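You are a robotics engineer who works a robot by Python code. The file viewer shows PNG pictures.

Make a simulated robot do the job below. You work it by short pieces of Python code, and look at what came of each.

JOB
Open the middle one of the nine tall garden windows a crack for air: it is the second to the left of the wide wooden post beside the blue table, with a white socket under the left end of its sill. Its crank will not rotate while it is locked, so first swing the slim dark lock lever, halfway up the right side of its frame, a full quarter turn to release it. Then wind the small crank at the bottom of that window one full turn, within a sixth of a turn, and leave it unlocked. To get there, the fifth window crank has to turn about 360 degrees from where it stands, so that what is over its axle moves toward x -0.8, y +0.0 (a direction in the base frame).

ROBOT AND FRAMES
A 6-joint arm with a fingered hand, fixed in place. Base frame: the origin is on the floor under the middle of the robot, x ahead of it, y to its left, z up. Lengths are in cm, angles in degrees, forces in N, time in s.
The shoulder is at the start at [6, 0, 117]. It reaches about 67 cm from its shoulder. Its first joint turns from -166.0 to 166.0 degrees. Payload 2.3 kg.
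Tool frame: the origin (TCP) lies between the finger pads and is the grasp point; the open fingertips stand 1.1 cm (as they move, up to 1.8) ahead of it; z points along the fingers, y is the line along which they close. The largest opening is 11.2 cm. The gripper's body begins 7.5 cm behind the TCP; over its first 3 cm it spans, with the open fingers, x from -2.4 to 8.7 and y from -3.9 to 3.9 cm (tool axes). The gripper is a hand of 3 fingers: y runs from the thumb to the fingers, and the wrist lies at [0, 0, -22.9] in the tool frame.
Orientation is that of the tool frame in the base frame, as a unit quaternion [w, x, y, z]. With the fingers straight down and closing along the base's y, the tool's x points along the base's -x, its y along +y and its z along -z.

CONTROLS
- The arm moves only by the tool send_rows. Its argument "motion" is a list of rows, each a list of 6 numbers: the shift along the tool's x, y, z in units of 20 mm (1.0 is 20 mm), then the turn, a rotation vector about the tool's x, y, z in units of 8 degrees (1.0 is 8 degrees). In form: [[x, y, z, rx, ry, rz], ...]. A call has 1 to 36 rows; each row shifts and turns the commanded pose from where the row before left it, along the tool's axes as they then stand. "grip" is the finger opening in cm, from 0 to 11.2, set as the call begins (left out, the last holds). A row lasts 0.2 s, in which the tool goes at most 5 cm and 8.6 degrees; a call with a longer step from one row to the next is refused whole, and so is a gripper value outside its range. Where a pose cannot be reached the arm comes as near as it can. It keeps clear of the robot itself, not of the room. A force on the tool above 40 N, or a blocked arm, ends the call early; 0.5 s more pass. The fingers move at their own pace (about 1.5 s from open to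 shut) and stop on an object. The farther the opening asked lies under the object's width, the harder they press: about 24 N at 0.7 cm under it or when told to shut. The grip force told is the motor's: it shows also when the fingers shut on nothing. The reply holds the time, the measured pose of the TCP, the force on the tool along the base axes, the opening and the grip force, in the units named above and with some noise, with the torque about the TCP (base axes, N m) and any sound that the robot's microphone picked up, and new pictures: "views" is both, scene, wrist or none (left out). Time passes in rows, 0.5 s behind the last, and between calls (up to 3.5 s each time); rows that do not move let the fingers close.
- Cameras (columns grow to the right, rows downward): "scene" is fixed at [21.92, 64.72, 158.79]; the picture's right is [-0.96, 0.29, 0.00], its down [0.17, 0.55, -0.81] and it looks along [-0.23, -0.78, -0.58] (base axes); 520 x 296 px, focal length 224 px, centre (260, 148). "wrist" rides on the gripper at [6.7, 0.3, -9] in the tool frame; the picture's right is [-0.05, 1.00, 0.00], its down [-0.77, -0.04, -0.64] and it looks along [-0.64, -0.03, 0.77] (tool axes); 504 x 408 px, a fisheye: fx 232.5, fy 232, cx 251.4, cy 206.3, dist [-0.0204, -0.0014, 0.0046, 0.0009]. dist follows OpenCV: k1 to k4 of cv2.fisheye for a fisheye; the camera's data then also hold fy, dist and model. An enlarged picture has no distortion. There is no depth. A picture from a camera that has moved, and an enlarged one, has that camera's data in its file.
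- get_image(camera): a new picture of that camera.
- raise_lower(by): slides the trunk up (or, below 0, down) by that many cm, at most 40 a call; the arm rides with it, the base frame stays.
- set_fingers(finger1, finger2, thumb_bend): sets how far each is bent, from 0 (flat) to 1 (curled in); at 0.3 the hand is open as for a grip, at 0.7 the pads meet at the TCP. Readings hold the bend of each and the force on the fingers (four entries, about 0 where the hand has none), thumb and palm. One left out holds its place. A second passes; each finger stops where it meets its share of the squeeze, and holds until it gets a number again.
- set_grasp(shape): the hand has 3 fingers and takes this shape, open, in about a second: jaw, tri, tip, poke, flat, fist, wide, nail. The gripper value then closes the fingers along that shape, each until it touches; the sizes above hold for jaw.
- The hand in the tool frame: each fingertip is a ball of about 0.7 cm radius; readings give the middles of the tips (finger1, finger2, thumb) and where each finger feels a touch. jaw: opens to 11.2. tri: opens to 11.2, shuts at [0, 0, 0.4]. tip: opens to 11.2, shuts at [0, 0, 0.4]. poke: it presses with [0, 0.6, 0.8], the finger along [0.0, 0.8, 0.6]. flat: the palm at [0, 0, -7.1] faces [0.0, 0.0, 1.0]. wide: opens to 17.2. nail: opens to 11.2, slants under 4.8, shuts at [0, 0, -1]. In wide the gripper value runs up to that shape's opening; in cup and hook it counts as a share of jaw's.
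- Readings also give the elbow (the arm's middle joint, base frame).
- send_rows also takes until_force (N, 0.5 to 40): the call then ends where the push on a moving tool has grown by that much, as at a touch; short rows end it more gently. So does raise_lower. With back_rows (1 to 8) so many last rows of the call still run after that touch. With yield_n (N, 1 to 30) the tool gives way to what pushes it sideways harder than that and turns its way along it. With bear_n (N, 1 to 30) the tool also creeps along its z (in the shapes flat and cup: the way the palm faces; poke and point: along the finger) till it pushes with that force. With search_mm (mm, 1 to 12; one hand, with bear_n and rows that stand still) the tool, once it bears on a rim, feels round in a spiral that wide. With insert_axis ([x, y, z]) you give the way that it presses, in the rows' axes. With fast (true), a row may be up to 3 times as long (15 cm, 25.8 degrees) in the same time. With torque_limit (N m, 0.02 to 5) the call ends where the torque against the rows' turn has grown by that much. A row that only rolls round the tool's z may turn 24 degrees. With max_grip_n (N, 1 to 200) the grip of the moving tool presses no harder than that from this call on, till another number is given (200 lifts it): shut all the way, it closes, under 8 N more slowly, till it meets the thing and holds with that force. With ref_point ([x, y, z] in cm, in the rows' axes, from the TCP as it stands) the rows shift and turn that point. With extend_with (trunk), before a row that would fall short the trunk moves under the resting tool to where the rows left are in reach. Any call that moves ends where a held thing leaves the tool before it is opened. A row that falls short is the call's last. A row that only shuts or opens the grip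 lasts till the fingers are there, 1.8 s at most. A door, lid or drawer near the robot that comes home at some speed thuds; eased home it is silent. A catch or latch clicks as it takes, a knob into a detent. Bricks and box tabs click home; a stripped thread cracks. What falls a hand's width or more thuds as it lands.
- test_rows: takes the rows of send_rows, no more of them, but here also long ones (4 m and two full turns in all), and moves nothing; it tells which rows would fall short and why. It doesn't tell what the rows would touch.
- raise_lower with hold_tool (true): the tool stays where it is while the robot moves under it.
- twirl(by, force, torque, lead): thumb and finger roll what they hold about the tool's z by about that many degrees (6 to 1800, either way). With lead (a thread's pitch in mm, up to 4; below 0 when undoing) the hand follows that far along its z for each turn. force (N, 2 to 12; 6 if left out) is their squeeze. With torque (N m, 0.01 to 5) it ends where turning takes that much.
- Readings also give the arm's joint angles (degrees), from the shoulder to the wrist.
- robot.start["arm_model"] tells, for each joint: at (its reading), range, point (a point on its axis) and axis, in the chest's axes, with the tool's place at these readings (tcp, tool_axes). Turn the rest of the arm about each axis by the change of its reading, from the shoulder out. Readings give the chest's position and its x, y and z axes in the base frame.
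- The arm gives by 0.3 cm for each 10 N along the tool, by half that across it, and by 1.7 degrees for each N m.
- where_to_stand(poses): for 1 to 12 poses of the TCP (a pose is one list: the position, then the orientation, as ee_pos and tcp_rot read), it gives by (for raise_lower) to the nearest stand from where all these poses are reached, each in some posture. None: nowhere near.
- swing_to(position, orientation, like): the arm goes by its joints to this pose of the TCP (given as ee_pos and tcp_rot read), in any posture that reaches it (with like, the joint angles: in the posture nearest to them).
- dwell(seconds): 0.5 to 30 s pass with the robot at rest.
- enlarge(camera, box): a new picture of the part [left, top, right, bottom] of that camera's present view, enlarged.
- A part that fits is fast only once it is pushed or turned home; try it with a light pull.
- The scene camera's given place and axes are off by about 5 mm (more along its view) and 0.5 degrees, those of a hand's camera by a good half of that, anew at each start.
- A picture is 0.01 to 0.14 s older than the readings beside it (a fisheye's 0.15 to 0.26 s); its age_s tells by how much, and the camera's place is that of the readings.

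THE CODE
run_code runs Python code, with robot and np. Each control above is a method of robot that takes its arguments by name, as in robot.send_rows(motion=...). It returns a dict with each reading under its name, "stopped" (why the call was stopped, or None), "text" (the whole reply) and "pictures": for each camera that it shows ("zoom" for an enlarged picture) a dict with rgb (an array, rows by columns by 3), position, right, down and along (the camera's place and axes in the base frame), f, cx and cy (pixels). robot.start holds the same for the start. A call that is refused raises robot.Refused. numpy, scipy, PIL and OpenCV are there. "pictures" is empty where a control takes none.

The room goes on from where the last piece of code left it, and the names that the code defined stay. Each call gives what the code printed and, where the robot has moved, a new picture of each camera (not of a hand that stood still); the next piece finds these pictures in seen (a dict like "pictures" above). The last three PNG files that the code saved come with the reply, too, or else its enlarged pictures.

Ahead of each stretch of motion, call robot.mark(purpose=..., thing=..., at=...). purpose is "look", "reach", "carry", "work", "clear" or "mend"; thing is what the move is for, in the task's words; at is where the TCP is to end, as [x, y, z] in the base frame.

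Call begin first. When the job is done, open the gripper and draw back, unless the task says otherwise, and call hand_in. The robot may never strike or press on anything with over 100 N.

Request:
begin()

```text
The code runs in /workdir/runs/start0.
clock: 0.0
ee_pos: [22.1, -8.06, 126.66]
tcp_rot: [0.001, 0.0, 1.0, 0.001]
wrist_force: [-0.7, 0.9, -0.2]
ft_torque: [0.0, -0.01, 0.01]
opening: 11.19
finger_force: 0.0
shape: jaw
bend: [0.3, 0.3, 0.3]
finger forces: [0.1, 0.1, 0.0, 0.1, 0.1, 0.1]
fingertips: [[0.99, 6.18, 0.51], [-1.01, 6.15, 0.48], [-0.06, -6.21, 0.38]]
joint angles: [26.9, -9.7, 0.0, 81.4, -52.9, 138.7, -169.8]
elbow: [4.98, 0.59, 140.02]
trunk travel left (down, up): [-52.5, 6.5]
chest position: [-0.04, 0.13, 117.02]
chest axes: [[1.0, 0.0, 0.001], [0.0, 1.0, -0.001], [-0.001, 0.001, 1.0]]
at 0 s; pictures: scene, wrist
```

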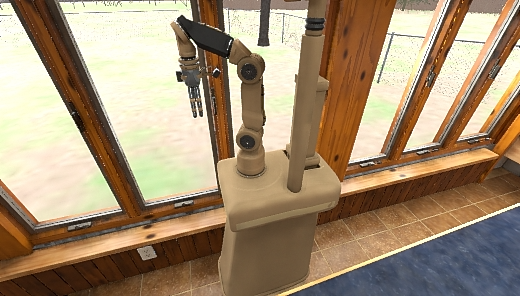

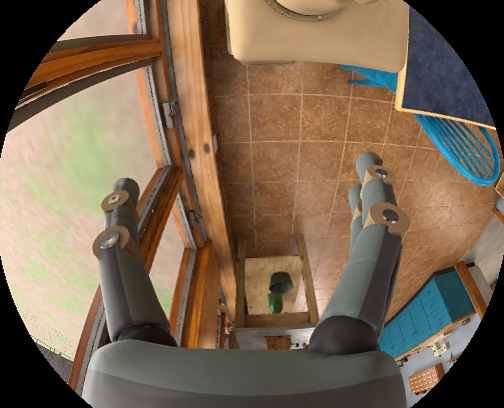

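```python
import json
from PIL import Image
def show(k,v,d=0):
    if isinstance(v,dict):
        for kk,vv in v.items(): show(k+'.'+kk,vv)
    elif isinstance(v,np.ndarray) and v.size>50: print(k,v.shape)
    else: print(k,v)
show('s',robot.start)
r=robot.get_image(camera='scene')
im=r['pictures']['scene']['rgb']
Image.fromarray(im).resize((1560,888),Image.LANCZOS).save('a.png')
```

```text
s.stopped None
s.text clock: 0.0
ee_pos: [22.1, -8.06, 126.66]
tcp_rot: [0.001, 0.0, 1.0, 0.001]
wrist_force: [-0.7, 0.9, -0.2]
ft_torque: [0.0, -0.01, 0.01]
opening: 11.19
finger_force: 0.0
shape: jaw
bend: [0.3, 0.3, 0.3]
finger forces: [0.1, 0.1, 0.0, 0.1, 0.1, 0.1]
fingertips: [[0.99, 6.18, 0.51], [-1.01, 6.15, 0.48], [-0.06, -6.21, 0.38]]
joint angles: [26.9, -9.7, 0.0, 81.4, -52.9, 138.7, -169.8]
elbow: [4.98, 0.59, 140.02]
trunk travel left (down, up): [-52.5, 6.5]
chest position: [-0.04, 0.13, 117.02]
chest axes: [[1.0, 0.0, 0.001], [0.0, 1.0, -0.001], [-0.001, 0.001, 1.0]]
s.clock 0.0
s.ee_pos [22.1, -8.06, 126.66]
s.tcp_rot [0.001, 0.0, 1.0, 0.001]
s.wrist_force [-0.7, 0.9, -0.2]
s.ft_torque [0.0, -0.01, 0.01]
s.opening 11.19
s.finger_force 0.0
s.shape jaw
s.bend [0.3, 0.3, 0.3]
s.finger forces [0.1, 0.1, 0.0, 0.1, 0.1, 0.1]
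s.fingertips [[0.99, 6.18, 0.51], [-1.01, 6.15, 0.48], [-0.06, -6.21, 0.38]]
s.joint angles [26.9, -9.7, 0.0, 81.4, -52.9, 138.7, -169.8]
s.elbow [4.98, 0.59, 140.02]
s.trunk travel left (down, up) [-52.5, 6.5]
s.chest position [-0.04, 0.13, 117.02]
s.chest axes [[1.0, 0.0, 0.001], [0.0, 1.0, -0.001], [-0.001, 0.001, 1.0]]
s.pictures.scene.position [ 21.92  64.72 158.79]
s.pictures.scene.right [-0.9577  0.2878  0.    ]
s.pictures.scene.down [ 0.1667  0.5549 -0.815 ]
s.pictures.scene.along [-0.2345 -0.7805 -0.5794]
s.pictures.scene.f 224.4
s.pictures.scene.cx 260.0
s.pictures.scene.cy 148.0
s.pictures.scene.age_s 0.039
s.pictures.scene.rgb (296, 520, 3)
s.pictures.wrist.position [ 15.41  -7.87 135.85]
s.pictures.wrist.right [ 4.790e-02  9.989e-01 -4.000e-04]
s.pictures.wrist.down [ 0.7695 -0.0366  0.6376]
s.pictures.wrist.along [ 0.6369 -0.0308 -0.7704]
s.pictures.wrist.f 232.5
s.pictures.wrist.cx 251.4
s.pictures.wrist.cy 206.3
s.pictures.wrist.fy 232.0
s.pictures.wrist.dist [-0.0204 -0.0014  0.0046  0.0009]
s.pictures.wrist.model fisheye
s.pictures.wrist.age_s 0.183
s.pictures.wrist.rgb (408, 504, 3)
s.arm_model.at [26.87, -9.73, 0.0, 81.42, -52.94, 138.71, -169.81]
s.arm_model.range [[-164.0, 164.0], [-84.0, 118.0], [0.0, 0.0], [2.0, 147.0], [-164.0, 164.0], [-164.0, 164.0], [-172.0, 172.0]]
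s.arm_model.point [[6.1, -0.1, -14.12], [6.11, -0.11, 0.0], [5.08, 0.41, 6.77], [5.32, 0.28, 23.06], [10.21, -2.2, 28.03], [22.38, -8.37, 32.52], [22.38, -8.36, 25.52]]
s.arm_model.axis [[-0.001, 0.001, -1.0], [0.452, 0.892, 0.0004], [0.0, 0.0, 0.0], [0.452, 0.892, 0.0004], [0.8472, -0.4294, 0.313], [0.8526, 0.1532, -0.4995], [0.0005, 0.0015, -1.0]]
s.arm_model.slides [False, False, False, False, False, False, False]
s.arm_model.tcp [22.39, -8.33, 9.65]
s.arm_model.tool_axes [[-1.0, 0.0008, -0.0005], [0.0008, 1.0, 0.0015], [0.0005, 0.0015, -1.0]]
at 0 s; pictures: a.png
```

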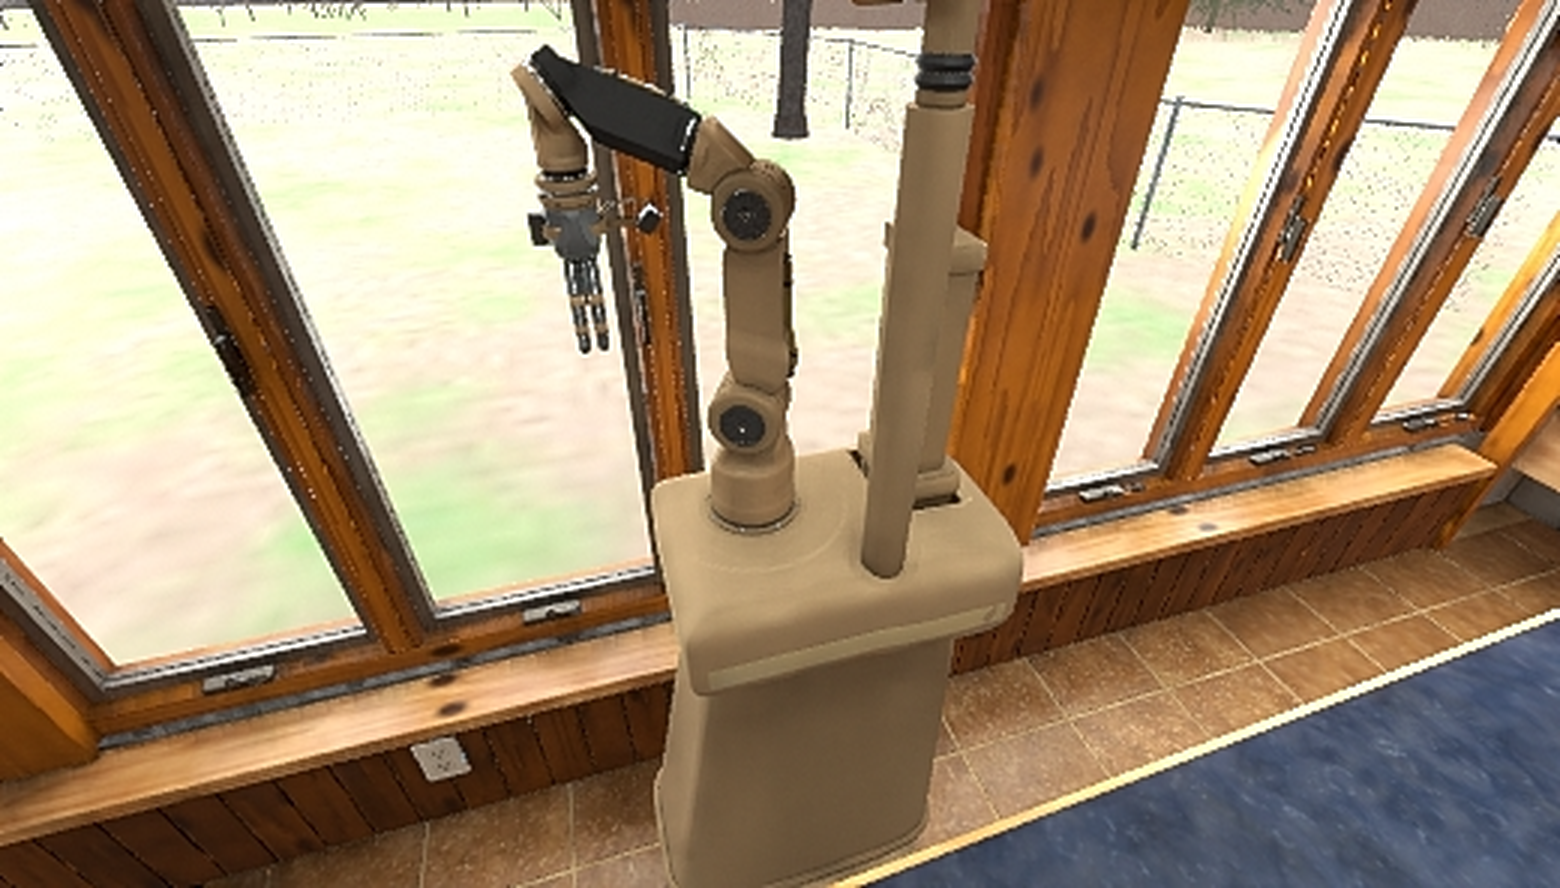

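```python
Z={}
def zoom(cam,box,name):
    r=robot.enlarge(camera=cam,box=box)
    p=r['pictures']['zoom']; Z[name]=p
    Image.fromarray(p['rgb']).save(name+'.png')
    print(name,{k:(v if k!='rgb' else v.shape) for k,v in p.items()})
    return p
zoom('scene',[160,185,210,220],'s_crank')
zoom('scene',[185,75,245,125],'s_lock')
zoom('wrist',[140,85,200,145],'w_crank')
```

```text
s_crank {'position': array([ 21.92,  64.72, 158.79]), 'right': array([-0.9577,  0.2878,  0.    ]), 'down': array([ 0.1667,  0.5549, -0.815 ]), 'along': array([-0.2345, -0.7805, -0.5794]), 'f': 1897.8, 'cx': 894.3, 'cy': -312.9, 'age_s': 0.039, 'rgb': (296, 520, 3)}
s_lock {'position': array([ 21.92,  64.72, 158.79]), 'right': array([-0.9577,  0.2878,  0.    ]), 'down': array([ 0.1667,  0.5549, -0.815 ]), 'along': array([-0.2345, -0.7805, -0.5794]), 'f': 1328.4, 'cx': 526.4, 'cy': 432.2, 'age_s': 0.039, 'rgb': (296, 520, 3)}
w_crank {'position': array([ 15.41,  -7.87, 135.85]), 'right': array([ 4.790e-02,  9.989e-01, -4.000e-04]), 'down': array([ 0.7695, -0.0366,  0.6376]), 'along': array([ 0.6369, -0.0308, -0.7704]), 'f': 1378.6, 'cx': 816.4, 'cy': 884.4, 'age_s': 0.183, 'rgb': (504, 504, 3)}
at 0 s; pictures: s_crank.png, s_lock.png, w_crank.png
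```

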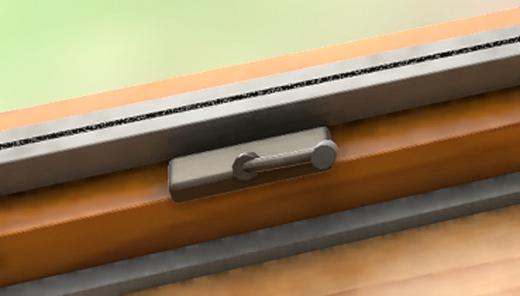

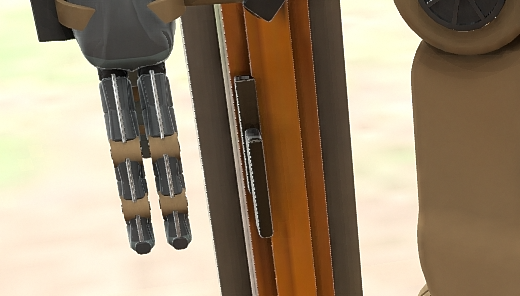

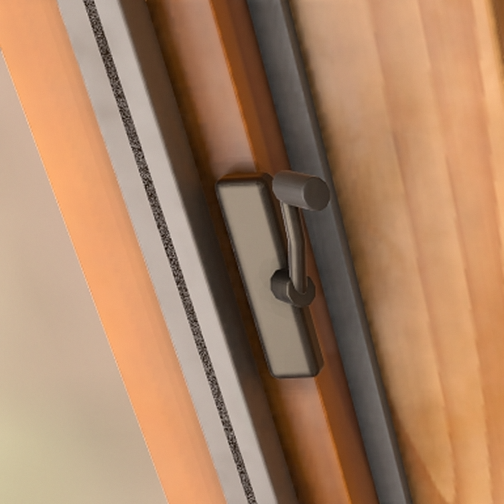

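```python
zoom('scene',[172,195,197,211],'s_crank2')
zoom('scene',[200,83,228,119],'s_lock2')
zoom('wrist',[157,97,187,131],'w_crank2')
for n in ['s_crank2','s_lock2','w_crank2']:
    im=Image.fromarray(Z[n]['rgb']); im.resize((im.width*2,im.height*2),Image.LANCZOS).save(n+'.png')
```

```text
s_crank2 {'position': array([ 21.92,  64.72, 158.79]), 'right': array([-0.9577,  0.2878,  0.    ]), 'down': array([ 0.1667,  0.5549, -0.815 ]), 'along': array([-0.2345, -0.7805, -0.5794]), 'f': 3590.4, 'cx': 1468.0, 'cy': -732.0, 'age_s': 0.039, 'rgb': (296, 520, 3)}
s_lock2 {'position': array([ 21.92,  64.72, 158.79]), 'right': array([-0.9577,  0.2878,  0.    ]), 'down': array([ 0.1667,  0.5549, -0.815 ]), 'along': array([-0.2345, -0.7805, -0.5794]), 'f': 1845.0, 'cx': 638.2, 'cy': 534.4, 'age_s': 0.039, 'rgb': (296, 520, 3)}
w_crank2 {'position': array([ 15.41,  -7.87, 135.85]), 'right': array([ 4.790e-02,  9.989e-01, -4.000e-04]), 'down': array([ 0.7695, -0.0366,  0.6376]), 'along': array([ 0.6369, -0.0308, -0.7704]), 'f': 1880.1, 'cx': 975.1, 'cy': 1094.2, 'age_s': 0.183, 'rgb': (504, 504, 3)}
at 0 s; pictures: s_crank2.png, s_lock2.png, w_crank2.png
```

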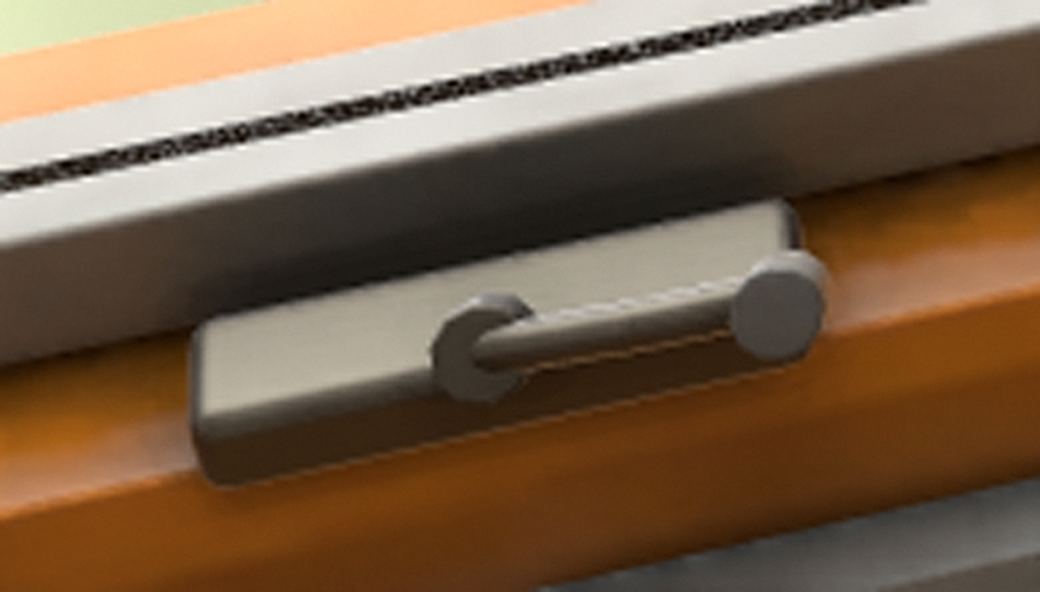

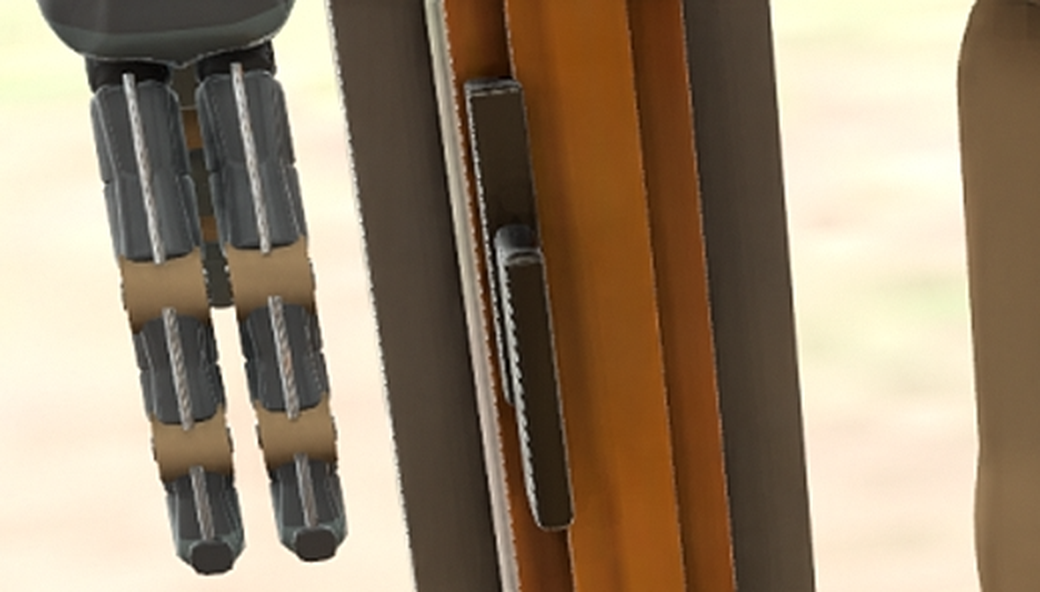

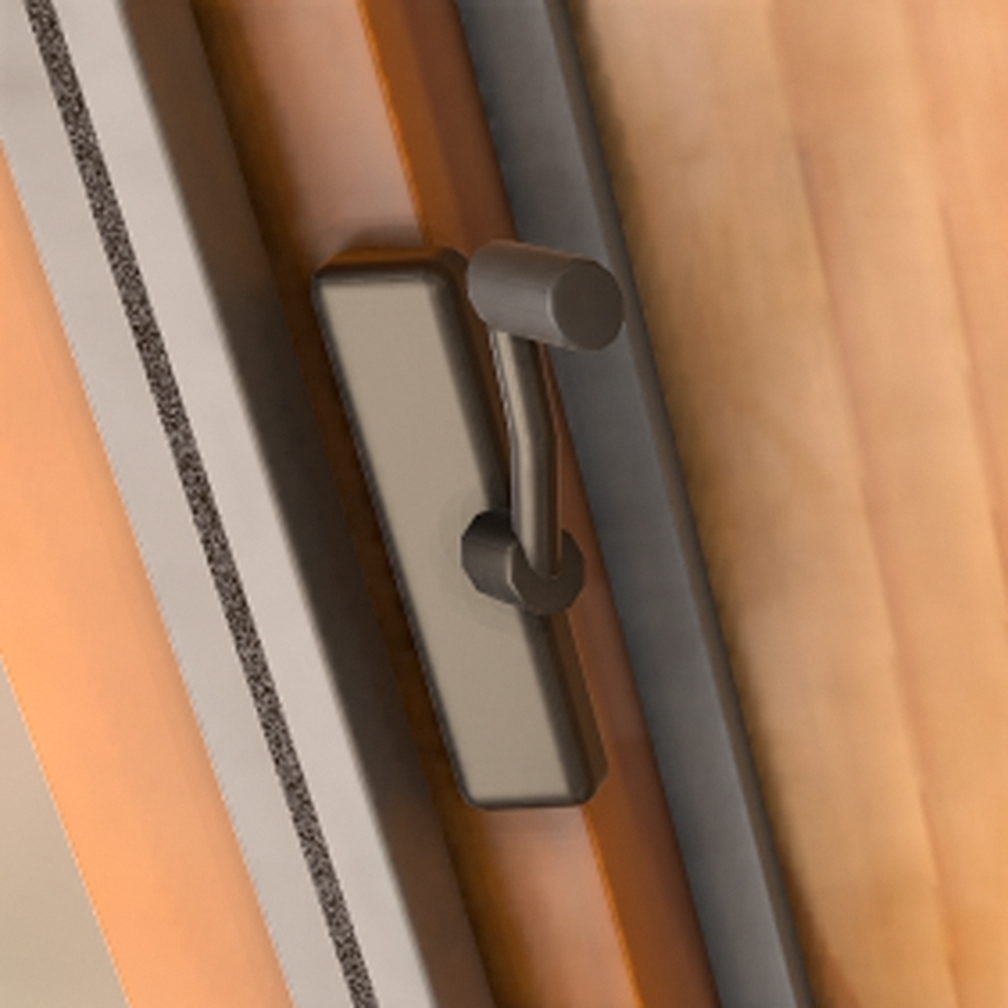

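```python
import cv2
from scipy.spatial.transform import Rotation as Rot
np.set_printoptions(precision=2,suppress=True,linewidth=160)
def ray(p,u,v):
    if p.get('model')=='fisheye':
        K=np.array([[p['f'],0,p['cx']],[0,p['fy'],p['cy']],[0,0,1]])
        xy=cv2.fisheye.undistortPoints(np.array([[[u,v]]],float),K,np.array(p['dist'],float))[0,0]
    else: xy=np.array([(u-p['cx'])/p['f'],(v-p['cy'])/p['f']])
    d=xy[0]*np.array(p['right'])+xy[1]*np.array(p['down'])+np.array(p['along'])
    return np.array(p['position'],float),d/np.linalg.norm(d)
def proj(p,X):
    d=np.array(X,float)-np.array(p['position']); c=np.array([d@p['right'],d@p['down'],d@p['along']])
    if p.get('model')=='fisheye':
        r=np.hypot(c[0],c[1]); th=np.arctan2(r,c[2]); k=p['dist']
        td=th*(1+k[0]*th**2+k[1]*th**4+k[2]*th**6+k[3]*th**8)
        return np.array([p['cx']+p['f']*td*c[0]/r,p['cy']+p['fy']*td*c[1]/r])
    return np.array([p['cx']+p['f']*c[0]/c[2],p['cy']+p['f']*c[1]/c[2]])
def tri(*rays):
    A=np.zeros((3,3));b=np.zeros(3)
    for o,d in rays:
        M=np.eye(3)-np.outer(d,d);A+=M;b+=M@o
    X=np.linalg.solve(A,b)
    return X,[round(float(np.linalg.norm(np.cross(X-o,d))),2) for o,d in rays]
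def onplane(r,ax,val):
    o,d=r; return o+d*(val-o[ax])/d[ax]
S=Z['s_crank2'];W=Z['w_crank2']
pts={'knob top':((776,315),(587,303)),'hub top':((476,355),(545,570)),'plate back -x':((783,199),(316,277)),'plate back +x':((197,322),(470,805)),'plate front +x':((200,425),(585,797)),'knob base':((783,293),(503,287))}
for k,(a,b) in pts.items():
    print(k,tri(ray(S,a[0]/2,a[1]/2),ray(W,b[0]/2,b[1]/2)))
L=Z['s_lock2']
for y in [-42,-44,-46,-48]:
    print(y,[onplane(ray(L,u/2,v/2),1,y) for u,v in [(495,92),(524,262),(556,526)]])
print(proj(robot.start['pictures']['wrist'],[5,-45,118]))
```

```text
knob top (array([ 34.73, -38.02,  48.52]), [0.59, 0.59])
hub top (array([ 40.97, -41.72,  45.24]), [0.58, 0.58])
plate back -x (array([ 34.97, -45.59,  43.76]), [0.63, 0.63])
plate back +x (array([ 46.73, -45.74,  43.63]), [0.56, 0.56])
plate front +x (array([ 46.62, -42.82,  43.77]), [0.55, 0.55])
knob base (array([ 34.79, -40.47,  46.46]), [0.61, 0.61])
-42 [array([ 13.73, -42.  , 119.52]), array([ 13.51, -42.  , 114.21]), array([ 13.55, -42.  , 105.39])]
-44 [array([ 13.58, -44.  , 118.79]), array([ 13.35, -44.  , 113.38]), array([ 13.39, -44.  , 104.39])]
-46 [array([ 13.43, -46.  , 118.05]), array([ 13.2 , -46.  , 112.54]), array([ 13.23, -46.  , 103.39])]
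-48 [array([ 13.27, -48.  , 117.31]), array([ 13.04, -48.  , 111.71]), array([ 13.08, -48.  , 102.39])]
[-36.55  68.43]
at 0 s; pictures: none, as the robot has not moved
```

```python
zoom('scene',[60,98,96,138],'s_lockL')
zoom('scene',[414,60,446,94],'s_lockR')
zoom('scene',[478,55,510,85],'s_lockR2')
for n in ['s_lockL','s_lockR','s_lockR2']:
    im=Image.fromarray(Z[n]['rgb']); im=im.point(lambda v:255*(v/255)**0.7); im.resize((im.width*2,im.height*2),Image.LANCZOS).save(n+'.png')
```

```text
s_lockL {'position': array([ 21.92,  64.72, 158.79]), 'right': array([-0.96,  0.29,  0.  ]), 'down': array([ 0.17,  0.55, -0.81]), 'along': array([-0.23, -0.78, -0.58]), 'f': 1660.5, 'cx': 1606.8, 'cy': 370.0, 'age_s': 0.039, 'rgb': (296, 520, 3)}
s_lockR {'position': array([ 21.92,  64.72, 158.79]), 'right': array([-0.96,  0.29,  0.  ]), 'down': array([ 0.17,  0.55, -0.81]), 'along': array([-0.23, -0.78, -0.58]), 'f': 1953.6, 'cx': -1220.0, 'cy': 766.1, 'age_s': 0.039, 'rgb': (296, 520, 3)}
s_lockR2 {'position': array([ 21.92,  64.72, 158.79]), 'right': array([-0.96,  0.29,  0.  ]), 'down': array([ 0.17,  0.55, -0.81]), 'along': array([-0.23, -0.78, -0.58]), 'f': 2214.1, 'cx': -2045.3, 'cy': 917.6, 'age_s': 0.039, 'rgb': (296, 520, 3)}
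at 0 s; pictures: s_lockL.png, s_lockR.png, s_lockR2.png
```

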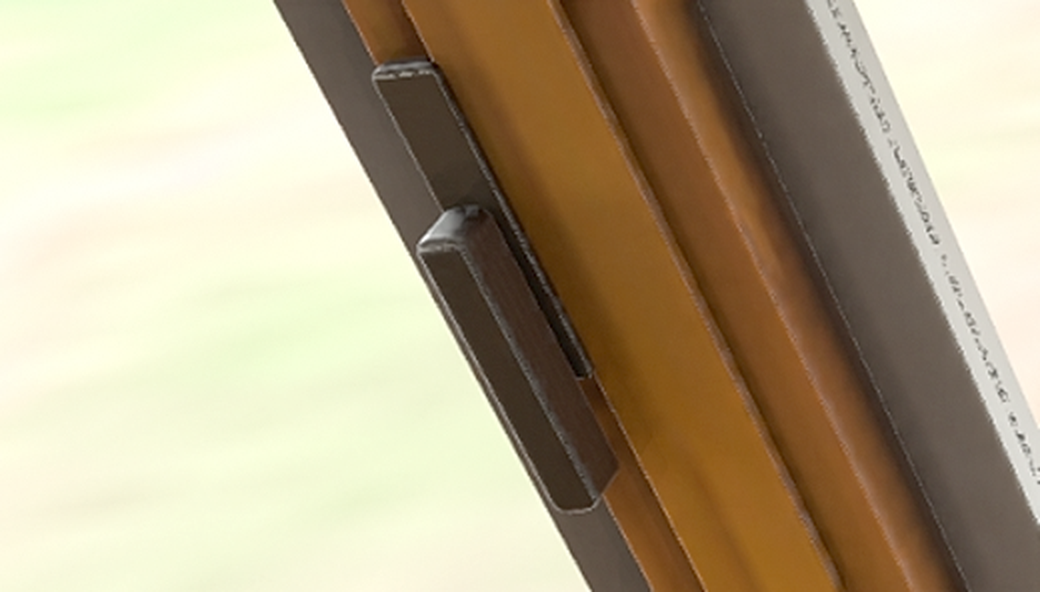

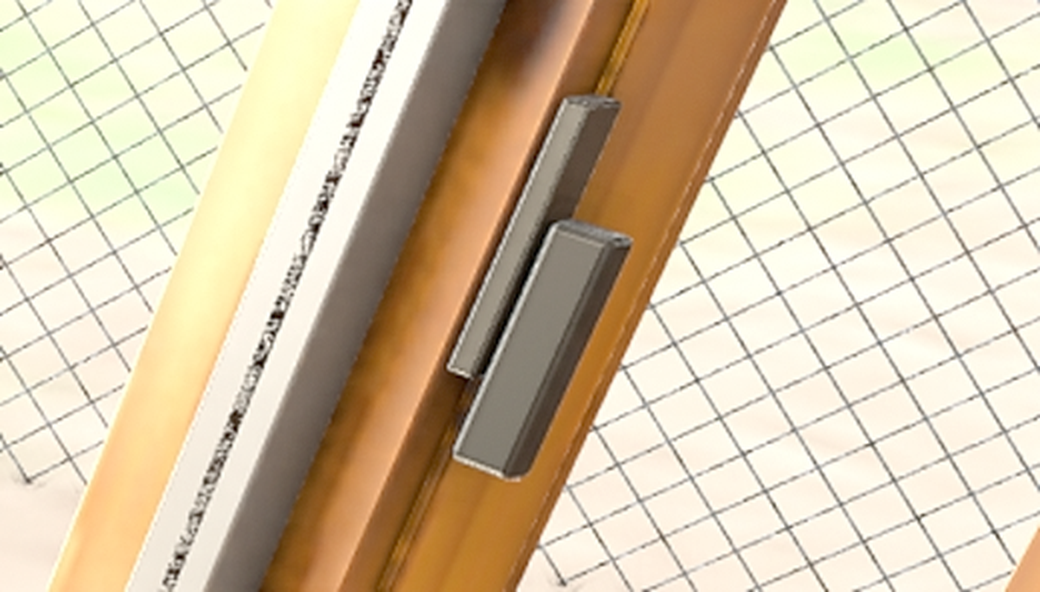

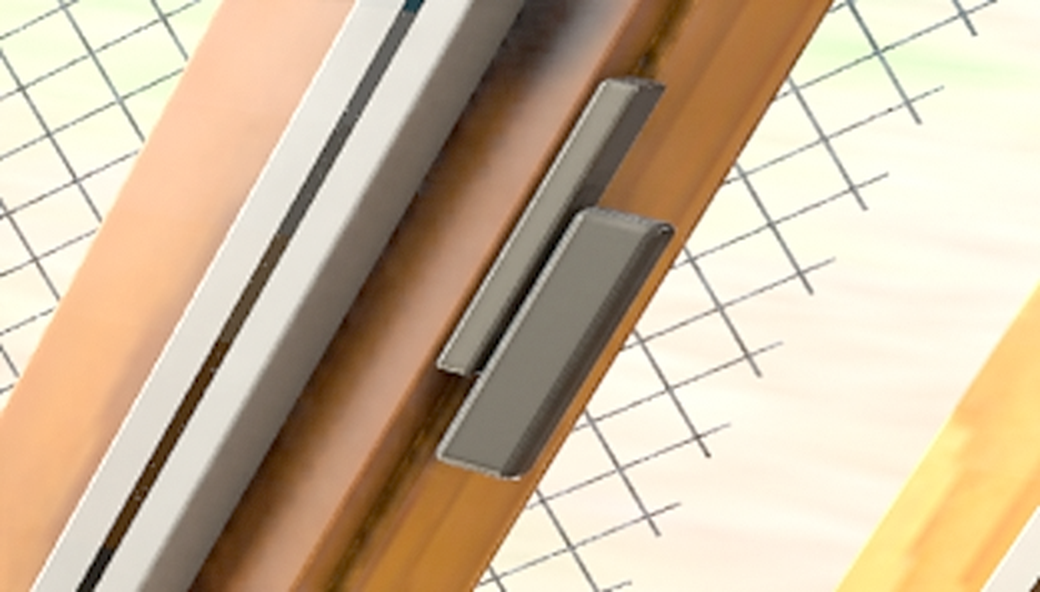

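```python
zoom('scene',[206,92,222,104],'s_lock3')
zoom('scene',[207,102,223,117],'s_lock4')
zoom('wrist',[0,20,170,140],'w_mull')
for n in ['s_lock3','s_lock4','w_mull']:
    im=Image.fromarray(Z[n]['rgb']); im=im.point(lambda v:255*(v/255)**0.6); im.resize((im.width*2,im.height*2),Image.LANCZOS).save(n+'.png')
```

```text
s_lock3 {'position': array([ 21.92,  64.72, 158.79]), 'right': array([-0.96,  0.29,  0.  ]), 'down': array([ 0.17,  0.55, -0.81]), 'along': array([-0.23, -0.78, -0.58]), 'f': 3590.4, 'cx': 996.0, 'cy': 948.0, 'age_s': 0.039, 'rgb': (296, 520, 3)}
s_lock4 {'position': array([ 21.92,  64.72, 158.79]), 'right': array([-0.96,  0.29,  0.  ]), 'down': array([ 0.17,  0.55, -0.81]), 'along': array([-0.23, -0.78, -0.58]), 'f': 3590.4, 'cx': 980.0, 'cy': 764.0, 'age_s': 0.039, 'rgb': (296, 520, 3)}
w_mull {'position': array([ 15.41,  -7.87, 135.85]), 'right': array([ 0.05,  1.  , -0.  ]), 'down': array([ 0.77, -0.04,  0.64]), 'along': array([ 0.64, -0.03, -0.77]), 'f': 274.5, 'cx': 588.5, 'cy': 588.5, 'age_s': 0.183, 'rgb': (504, 504, 3)}
at 0 s; pictures: s_lock3.png, s_lock4.png, w_mull.png
```

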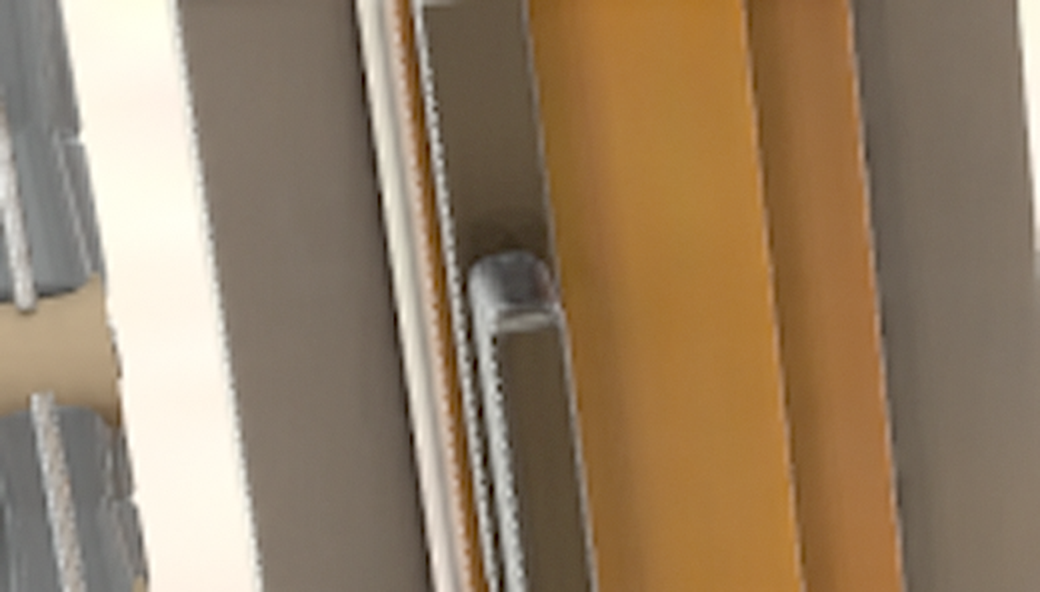

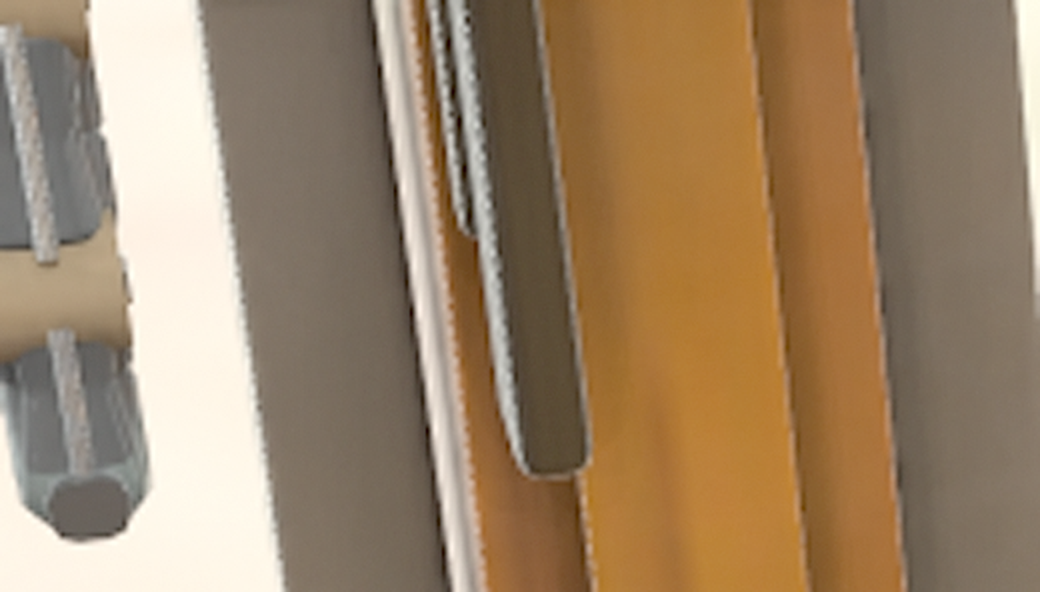

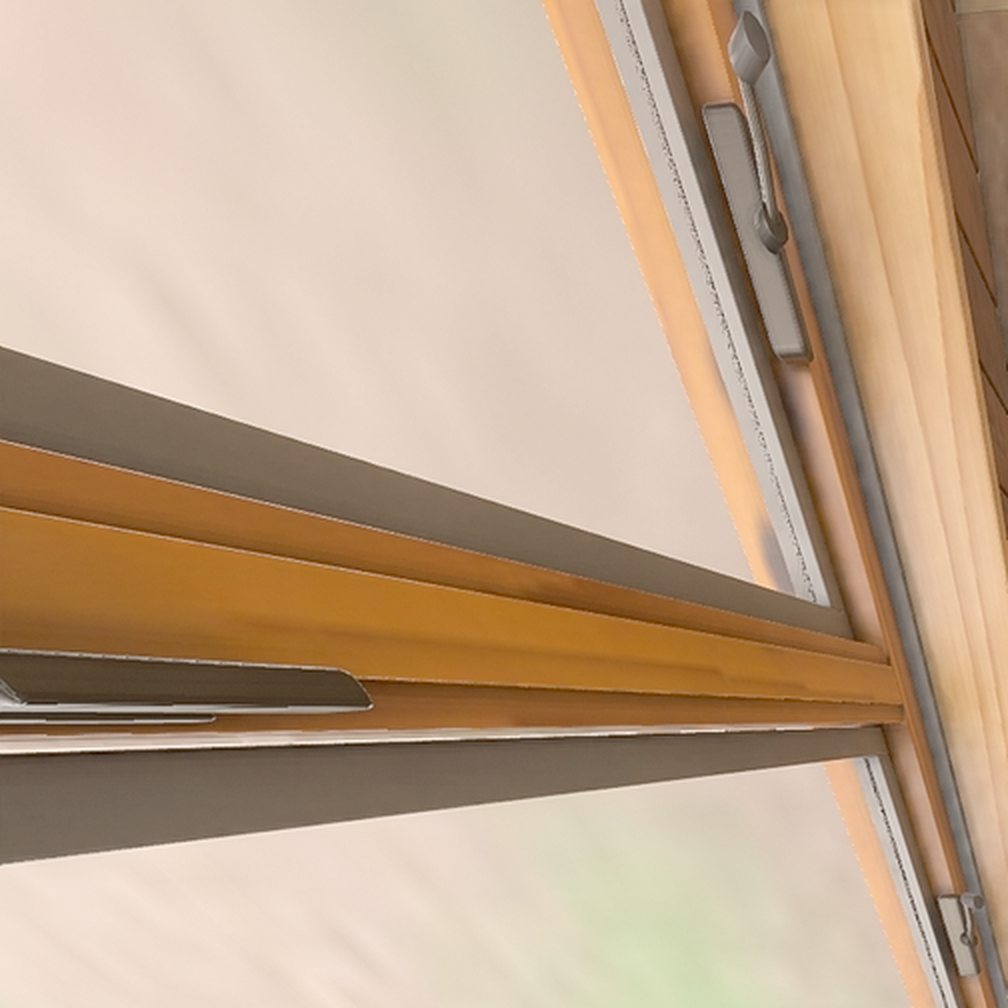

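```python
zoom('wrist',[10,80,70,135],'w_lock')
for n in ['w_lock']:
    im=Image.fromarray(Z[n]['rgb']); im=im.point(lambda v:255*(v/255)**0.6); im.resize((im.width*2,im.height*2),Image.LANCZOS).save(n+'.png')
M=Z['w_mull'];L4=Z['s_lock4']
print(tri(ray(M,362/2,692/2),ray(L4,556/2,474/2)))
print(tri(ray(M,214/2,720/2),ray(L4,470/2,234/2)))
r=robot.get_image(camera='wrist')
im=r['pictures']['wrist']['rgb']
Image.fromarray(im).resize((1512,1224),Image.LANCZOS).save('a.png')
```

```text
w_lock {'position': array([ 15.41,  -7.87, 135.85]), 'right': array([ 0.05,  1.  , -0.  ]), 'down': array([ 0.77, -0.04,  0.64]), 'along': array([ 0.64, -0.03, -0.77]), 'f': 291.7, 'cx': 625.5, 'cy': 625.5, 'age_s': 0.183, 'rgb': (504, 504, 3)}
(array([ 13.22, -41.57, 105.55]), [0.4, 0.4])
(array([ 13.88, -45.26, 108.16]), [0.34, 0.34])
at 0 s; pictures: w_lock.png, a.png
```

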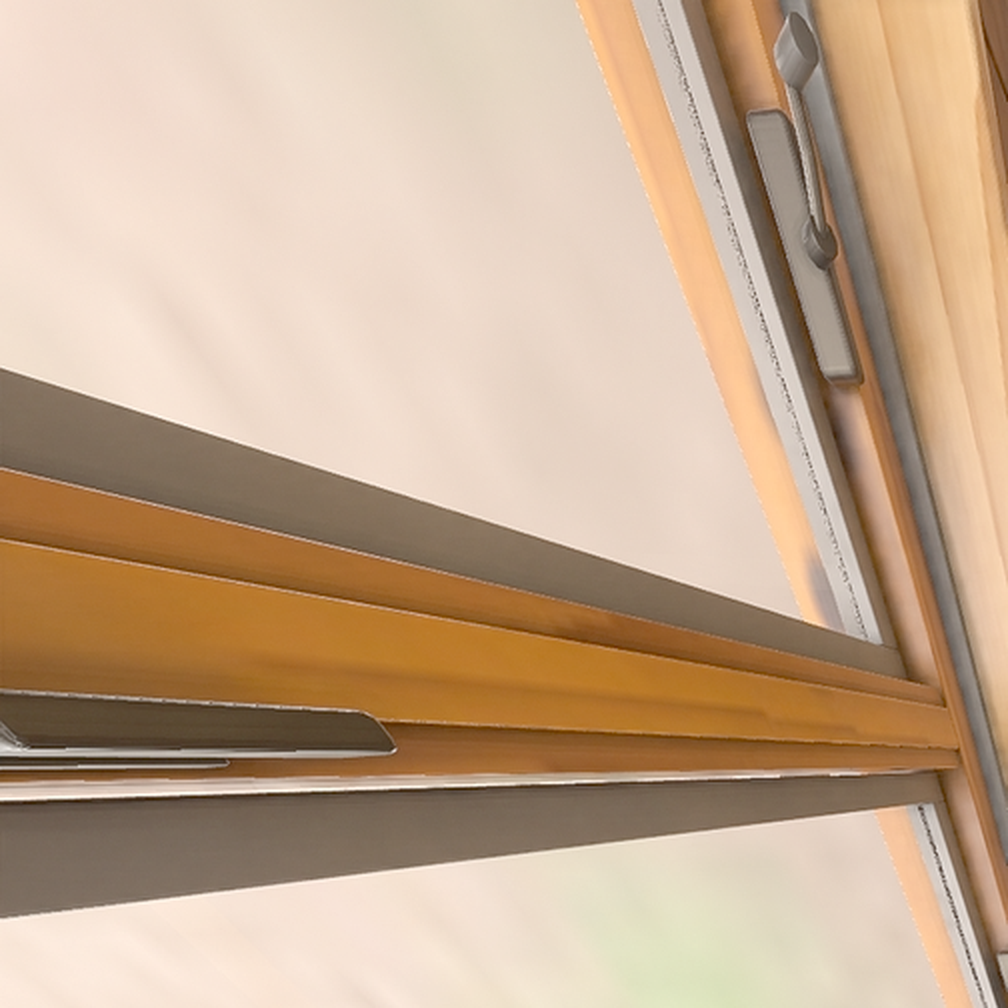

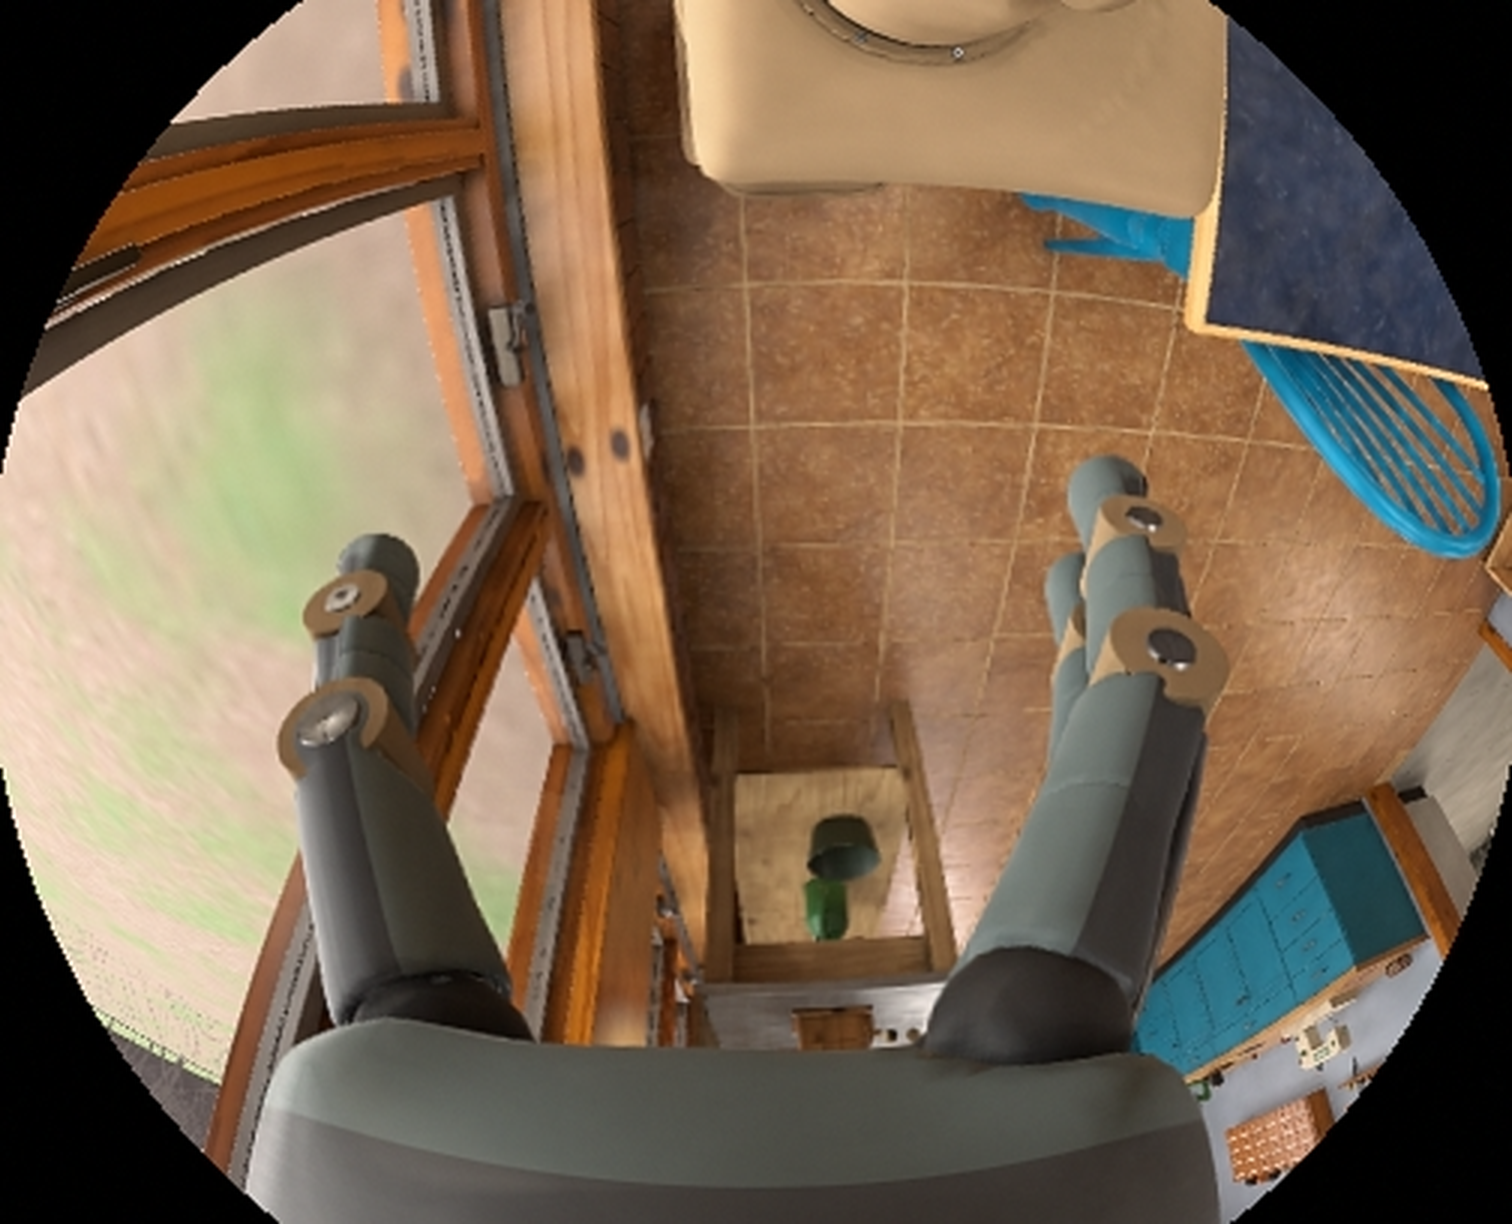

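```python
from scipy.optimize import least_squares
AM=robot.start['arm_model']
q0=np.array(AM['at']);PT=np.array(AM['point']);AX=np.array(AM['axis']);RG=np.array(AM['range'])
T0=np.array(AM['tcp']);R0=np.array(AM['tool_axes']).T
def fk(q,chz=117.0,pts=False):
    R=np.eye(3);t=np.zeros(3);P=[]
    for i in range(7):
        P.append(R@PT[i]+t+[0,0,chz])
        if i==2: continue
        a=AX[i]/np.linalg.norm(AX[i]);Ri=Rot.from_rotvec(a*np.radians(q[i]-q0[i])).as_matrix()
        t=R@(PT[i]-Ri@PT[i])+t;R=R@Ri
    p=R@T0+t+[0,0,chz]
    return (p,R@R0,np.array(P)) if pts else (p,R@R0)
idx=[0,1,3,4,5,6]
def ik(p,R,chz,qs):
    def f(x):
        q=np.zeros(7);q[idx]=x;pp,RR=fk(q,chz)
        return np.r_[pp-p,Rot.from_matrix(RR@R.T).as_rotvec()*20]
    s=least_squares(f,np.clip(np.array(qs,float)[idx],RG[idx,0]+.01,RG[idx,1]-.01),bounds=(RG[idx,0],RG[idx,1]))
    q=np.zeros(7);q[idx]=s.x;return q,np.linalg.norm(s.fun)
def allik(p,R,chz,n=25):
    out=[];rng=np.random.default_rng(0)
    for k in range(n):
        q,e=ik(p,R,chz,rng.uniform(RG[:,0],RG[:,1]+1e-9))
        if e<0.05 and not any(np.abs(q-o).max()<2 for o in out): out.append(q)
    return out
def Q(R):
    x,y,z,w=Rot.from_matrix(R).as_quat();return [float(w),float(x),float(y),float(z)]
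def RQ(q): return Rot.from_quat([q[1],q[2],q[3],q[0]]).as_matrix()
def frame(z,x):
    z=np.array(z,float);z/=np.linalg.norm(z);x=np.array(x,float);x-=z*(x@z);x/=np.linalg.norm(x);return np.c_[x,np.cross(z,x),z]
for name,xv in [('cam up',[0,0,1]),('cam down',[0,0,-1])]:
  for chz in [117,100,90,80]:
    for y in [-32,-42.5]:
        print(name,chz,y,*[o.round(0) for o in allik(np.array([13.3,y,108]),frame([0,-1,0],xv),chz,14)])
```

```text
cam up 117 -32
cam up 117 -42.5 [  70.   50.    0.  134.   59. -116.  130.]
cam up 100 -32
cam up 100 -42.5 [ 70.   5.   0. 135.  42. -63.  91.]
cam up 90 -32 [  51.  -32.    0.  138. -122.   48. -168.] [ 51. -32.   0. 138.  83. -48.  37.]
cam up 90 -42.5 [  70.   -7.    0.  119. -144.   34. -139.] [ 70.  -7.   0. 119.  53. -34.  58.]
cam up 80 -32 [ 51. -30.   0. 110. -90.  46. 152.] [ 51. -30.   0. 110. 114. -46.  -4.]
cam up 80 -42.5 [ 70.  -7.   0.  92. -82.  24. 159.] [ 70.  -7.   0.  92. 110. -24.  -9.]
cam down 117 -32
cam down 117 -42.5 [  70.   50.    0.  134.   59. -116.  -50.] [ 70.  50.   0. 134. 162. 116.  53.]
cam down 100 -32
cam down 100 -42.5 [ 70.   5.   0. 135.  42. -63. -89.]
cam down 90 -32 [  51.  -32.    0.  138. -122.   48.   12.] [  52.  -32.    0.  138.   83.  -48. -142.]
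cam down 90 -42.5 [  70.   -7.    0.  119.   53.  -34. -122.] [  70.   -7.    0.  119. -144.   34.   41.]
cam down 80 -32 [ 51. -30.   0. 110. -90.  46. -28.]
cam down 80 -42.5 [ 70.  -7.   0.  92. -82.  24. -21.] [ 70.  -7.   0.  92. 110. -24. 171.]
at 0 s; pictures: none, as the robot has not moved
```

```python
a=np.array([0,np.cos(np.radians(35)),np.sin(np.radians(35))]);e1=np.array([-1.,0,0]);up=np.array([0,-a[2],a[1]])
C=np.array([41,-38.8,47.9])
def knob(th,C=C,r=6.2): return C+r*(np.cos(np.radians(th))*e1-np.sin(np.radians(th))*up)
for lean in [0,12,24]:
    zt=Rot.from_rotvec(up*np.radians(lean)).apply(-a)
    Rk=frame(zt,up)
    print('lean',lean,zt,robot.where_to_stand(poses=[list(map(float,knob(t)))+Q(Rk) for t in range(0,360,45)]))
    for chz in [65,75]:
        for t in [0,90,180,270]:
            print('  ',chz,t,*[o.round(0) for o in allik(knob(t),Rk,chz,8)])
```

```text
lean 0 [ 0.   -0.82 -0.57] {'stopped': None, 'text': 'by: None', 'by': None, 'pictures': {}}
   65 0 [  35.   53.    0.   91. -106.   49. -149.]
   65 90 [  25.   70.    0.   69.  -97.   57. -157.]
   65 180
   65 270 [ 34.  63.   0.  53. -80.  57. 170.]
   75 0 [  35.   74.    0.   80. -117.   51. -136.]
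   75 90 [  25.   95.    0.   44.  -97.   57. -157.]
   75 180
   75 270
lean 12 [ 0.21 -0.8  -0.56] {'stopped': None, 'text': 'by: None', 'by': None, 'pictures': {}}
   65 0 [  40.   48.    0.  105. -136.   42. -119.]
   65 90 [  29.   63.    0.   88. -123.   46. -127.]
   65 180 [  29.   70.    0.   55.  -88.   44. -170.]
   65 270 [  38.   53.    0.   75.  -95.   35. -162.]
   75 0 [  40.   70.    0.   94. -149.   50. -109.]
   75 90 [  29.   86.    0.   70. -128.   48. -121.]
   75 180 [  29.   94.    0.   31.  -89.   44. -169.]
   75 270 [  38.   70.    0.   70. -115.   36. -140.]
lean 24 [ 0.41 -0.75 -0.52] {'stopped': None, 'text': 'by: -50.0', 'by': -50.0, 'pictures': {}}
   65 0 [ 48.  46.   0. 113.  30. -45. 110.]
   65 90 [  35.   60.    0.  100. -158.   48. -100.] [ 35.  60.   0. 100.  47. -48. 105.]
   65 180 [  34.   62.    0.   74. -123.   30. -129.]
   65 270 [  44.   48.    0.   88. -137.   23. -117.]
   75 0 [ 48.  69.   0. 101.  30. -57. 118.]
   75 90 [  35.   84.    0.   82. -162.   53.  -97.]
   75 180 [  34.   83.    0.   59. -134.   33. -119.]
   75 270 [  44.   66.    0.   82. -158.   34. -101.] [ 44.  67.   0.  82.  39. -34.  96.]
at 0 s; pictures: scene, wrist
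```

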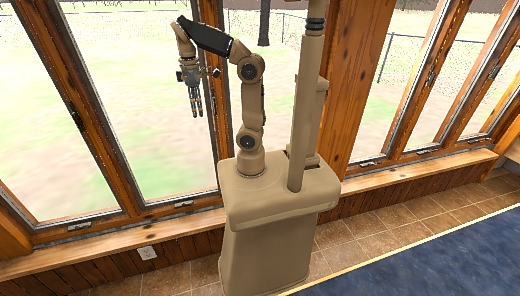

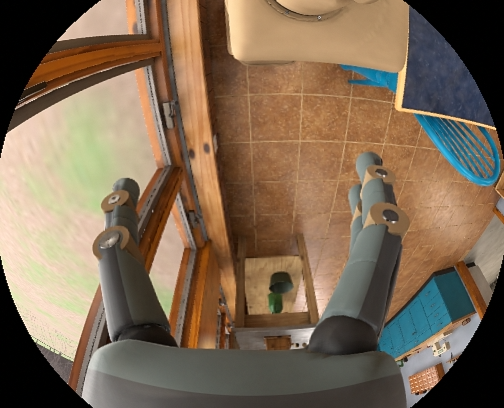

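```python
def rows_from(poses,p,R):
    rows=[]
    for pp,RR in poses:
        rows.append([float(v) for v in np.r_[R.T@(pp-p)/2,np.degrees(Rot.from_matrix(R.T@RR).as_rotvec())/8]])
        p,R=pp,RR
    return rows
def st(r): return np.array(r['ee_pos'],float),RQ(r['tcp_rot'])
def brief(r):
    print({k:r[k] for k in ['stopped','clock','ee_pos','tcp_rot','wrist_force','ft_torque','opening','finger_force','joint angles','chest position'] if k in r})
Rl=frame([0,-1,0],[0,0,1])
p1=np.array([19,-33,134.])
q1,e=ik(p1,Rl,117,[55,-25,0,135,-125,48,-160]);print(q1,e)
N=20;poses=[]
for k in range(1,N+1):
    s=k/N; s=0.5*s+0.5*(3*s*s-2*s**3)
    p,R,P=fk(q0+(q1-q0)*s,117,True);poses.append((p,R));print(p,R[:,2],P[3],P[5])
p_,R_=st(robot.start)
rows=rows_from(poses,p_,R_)
print(np.array([[np.linalg.norm(r[:3])*2,np.linalg.norm(r[3:])*8] for r in rows]).max(0))
print(robot.test_rows(motion=rows)['text'])
```

```text
[  37.82  -18.13    0.    131.6  -125.04   65.42 -168.93] 3.336260142967638e-14
[ 21.77  -9.65 126.28] [-0.03 -0.05 -1.  ] [  5.24   0.33 140.06] [ 22.42  -8.5  149.11]
[ 20.97 -11.26 125.94] [-0.07 -0.11 -0.99] [  5.13   0.39 140.05] [ 22.46  -8.66 148.61]
[ 20.   -13.11 125.68] [-0.11 -0.19 -0.98] [  5.01   0.46 140.04] [ 22.49  -8.84 148.01]
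[ 18.89 -15.12 125.57] [-0.16 -0.27 -0.95] [  4.88   0.55 140.03] [ 22.5   -9.04 147.32]
[ 17.7  -17.24 125.67] [-0.21 -0.35 -0.91] [  4.74   0.65 140.02] [ 22.49  -9.24 146.56]
[ 16.48 -19.39 126.02] [-0.26 -0.44 -0.86] [  4.58   0.75 140.01] [ 22.44  -9.44 145.73]
[ 15.32 -21.51 126.61] [-0.31 -0.52 -0.8 ] [  4.43   0.87 139.99] [ 22.36  -9.63 144.84]
[ 14.3  -23.54 127.43] [-0.35 -0.6  -0.72] [  4.26   0.99 139.98] [ 22.24  -9.81 143.91]
[ 13.49 -25.42 128.43] [-0.38 -0.68 -0.63] [  4.1    1.12 139.96] [ 22.08  -9.97 142.94]
[ 12.96 -27.12 129.54] [-0.39 -0.74 -0.54] [  3.94   1.26 139.93] [ 21.88 -10.11 141.95]
[ 12.73 -28.61 130.69] [-0.39 -0.8  -0.45] [  3.78   1.4  139.91] [ 21.65 -10.22 140.96]
[ 12.83 -29.87 131.79] [-0.37 -0.86 -0.36] [  3.63   1.54 139.88] [ 21.38 -10.3  139.98]
[ 13.22 -30.9  132.76] [-0.34 -0.9  -0.27] [  3.48   1.68 139.86] [ 21.08 -10.36 139.01]
[ 13.85 -31.7  133.53] [-0.3  -0.93 -0.2 ] [  3.34   1.82 139.83] [ 20.76 -10.38 138.09]
[ 14.67 -32.28 134.08] [-0.25 -0.96 -0.14] [  3.21   1.96 139.8 ] [ 20.43 -10.37 137.21]
[ 15.6  -32.68 134.4 ] [-0.2  -0.98 -0.09] [  3.1    2.09 139.77] [ 20.1  -10.35 136.4 ]
[ 16.56 -32.91 134.5 ] [-0.14 -0.99 -0.05] [  2.99   2.21 139.75] [ 19.79 -10.3  135.66]
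[ 17.49 -33.02 134.43] [-0.09 -1.   -0.03] [  2.9    2.32 139.72] [ 19.49 -10.25 135.  ]
[ 18.31 -33.04 134.24] [-0.04 -1.   -0.01] [  2.82   2.41 139.7 ] [ 19.23 -10.19 134.45]
[ 19. -33. 134.] [-0. -1.  0.] [  2.76   2.49 139.68] [ 19.01 -10.13 134.  ]
[2.49 7.93]
every row is in reach
fingertips at the last pose, as now bent (base frame): [[13.0, -33.6, 135.0], [13.0, -33.6, 133.0], [25.5, -33.6, 134.0]]
at 0 s; pictures: scene, wrist
```

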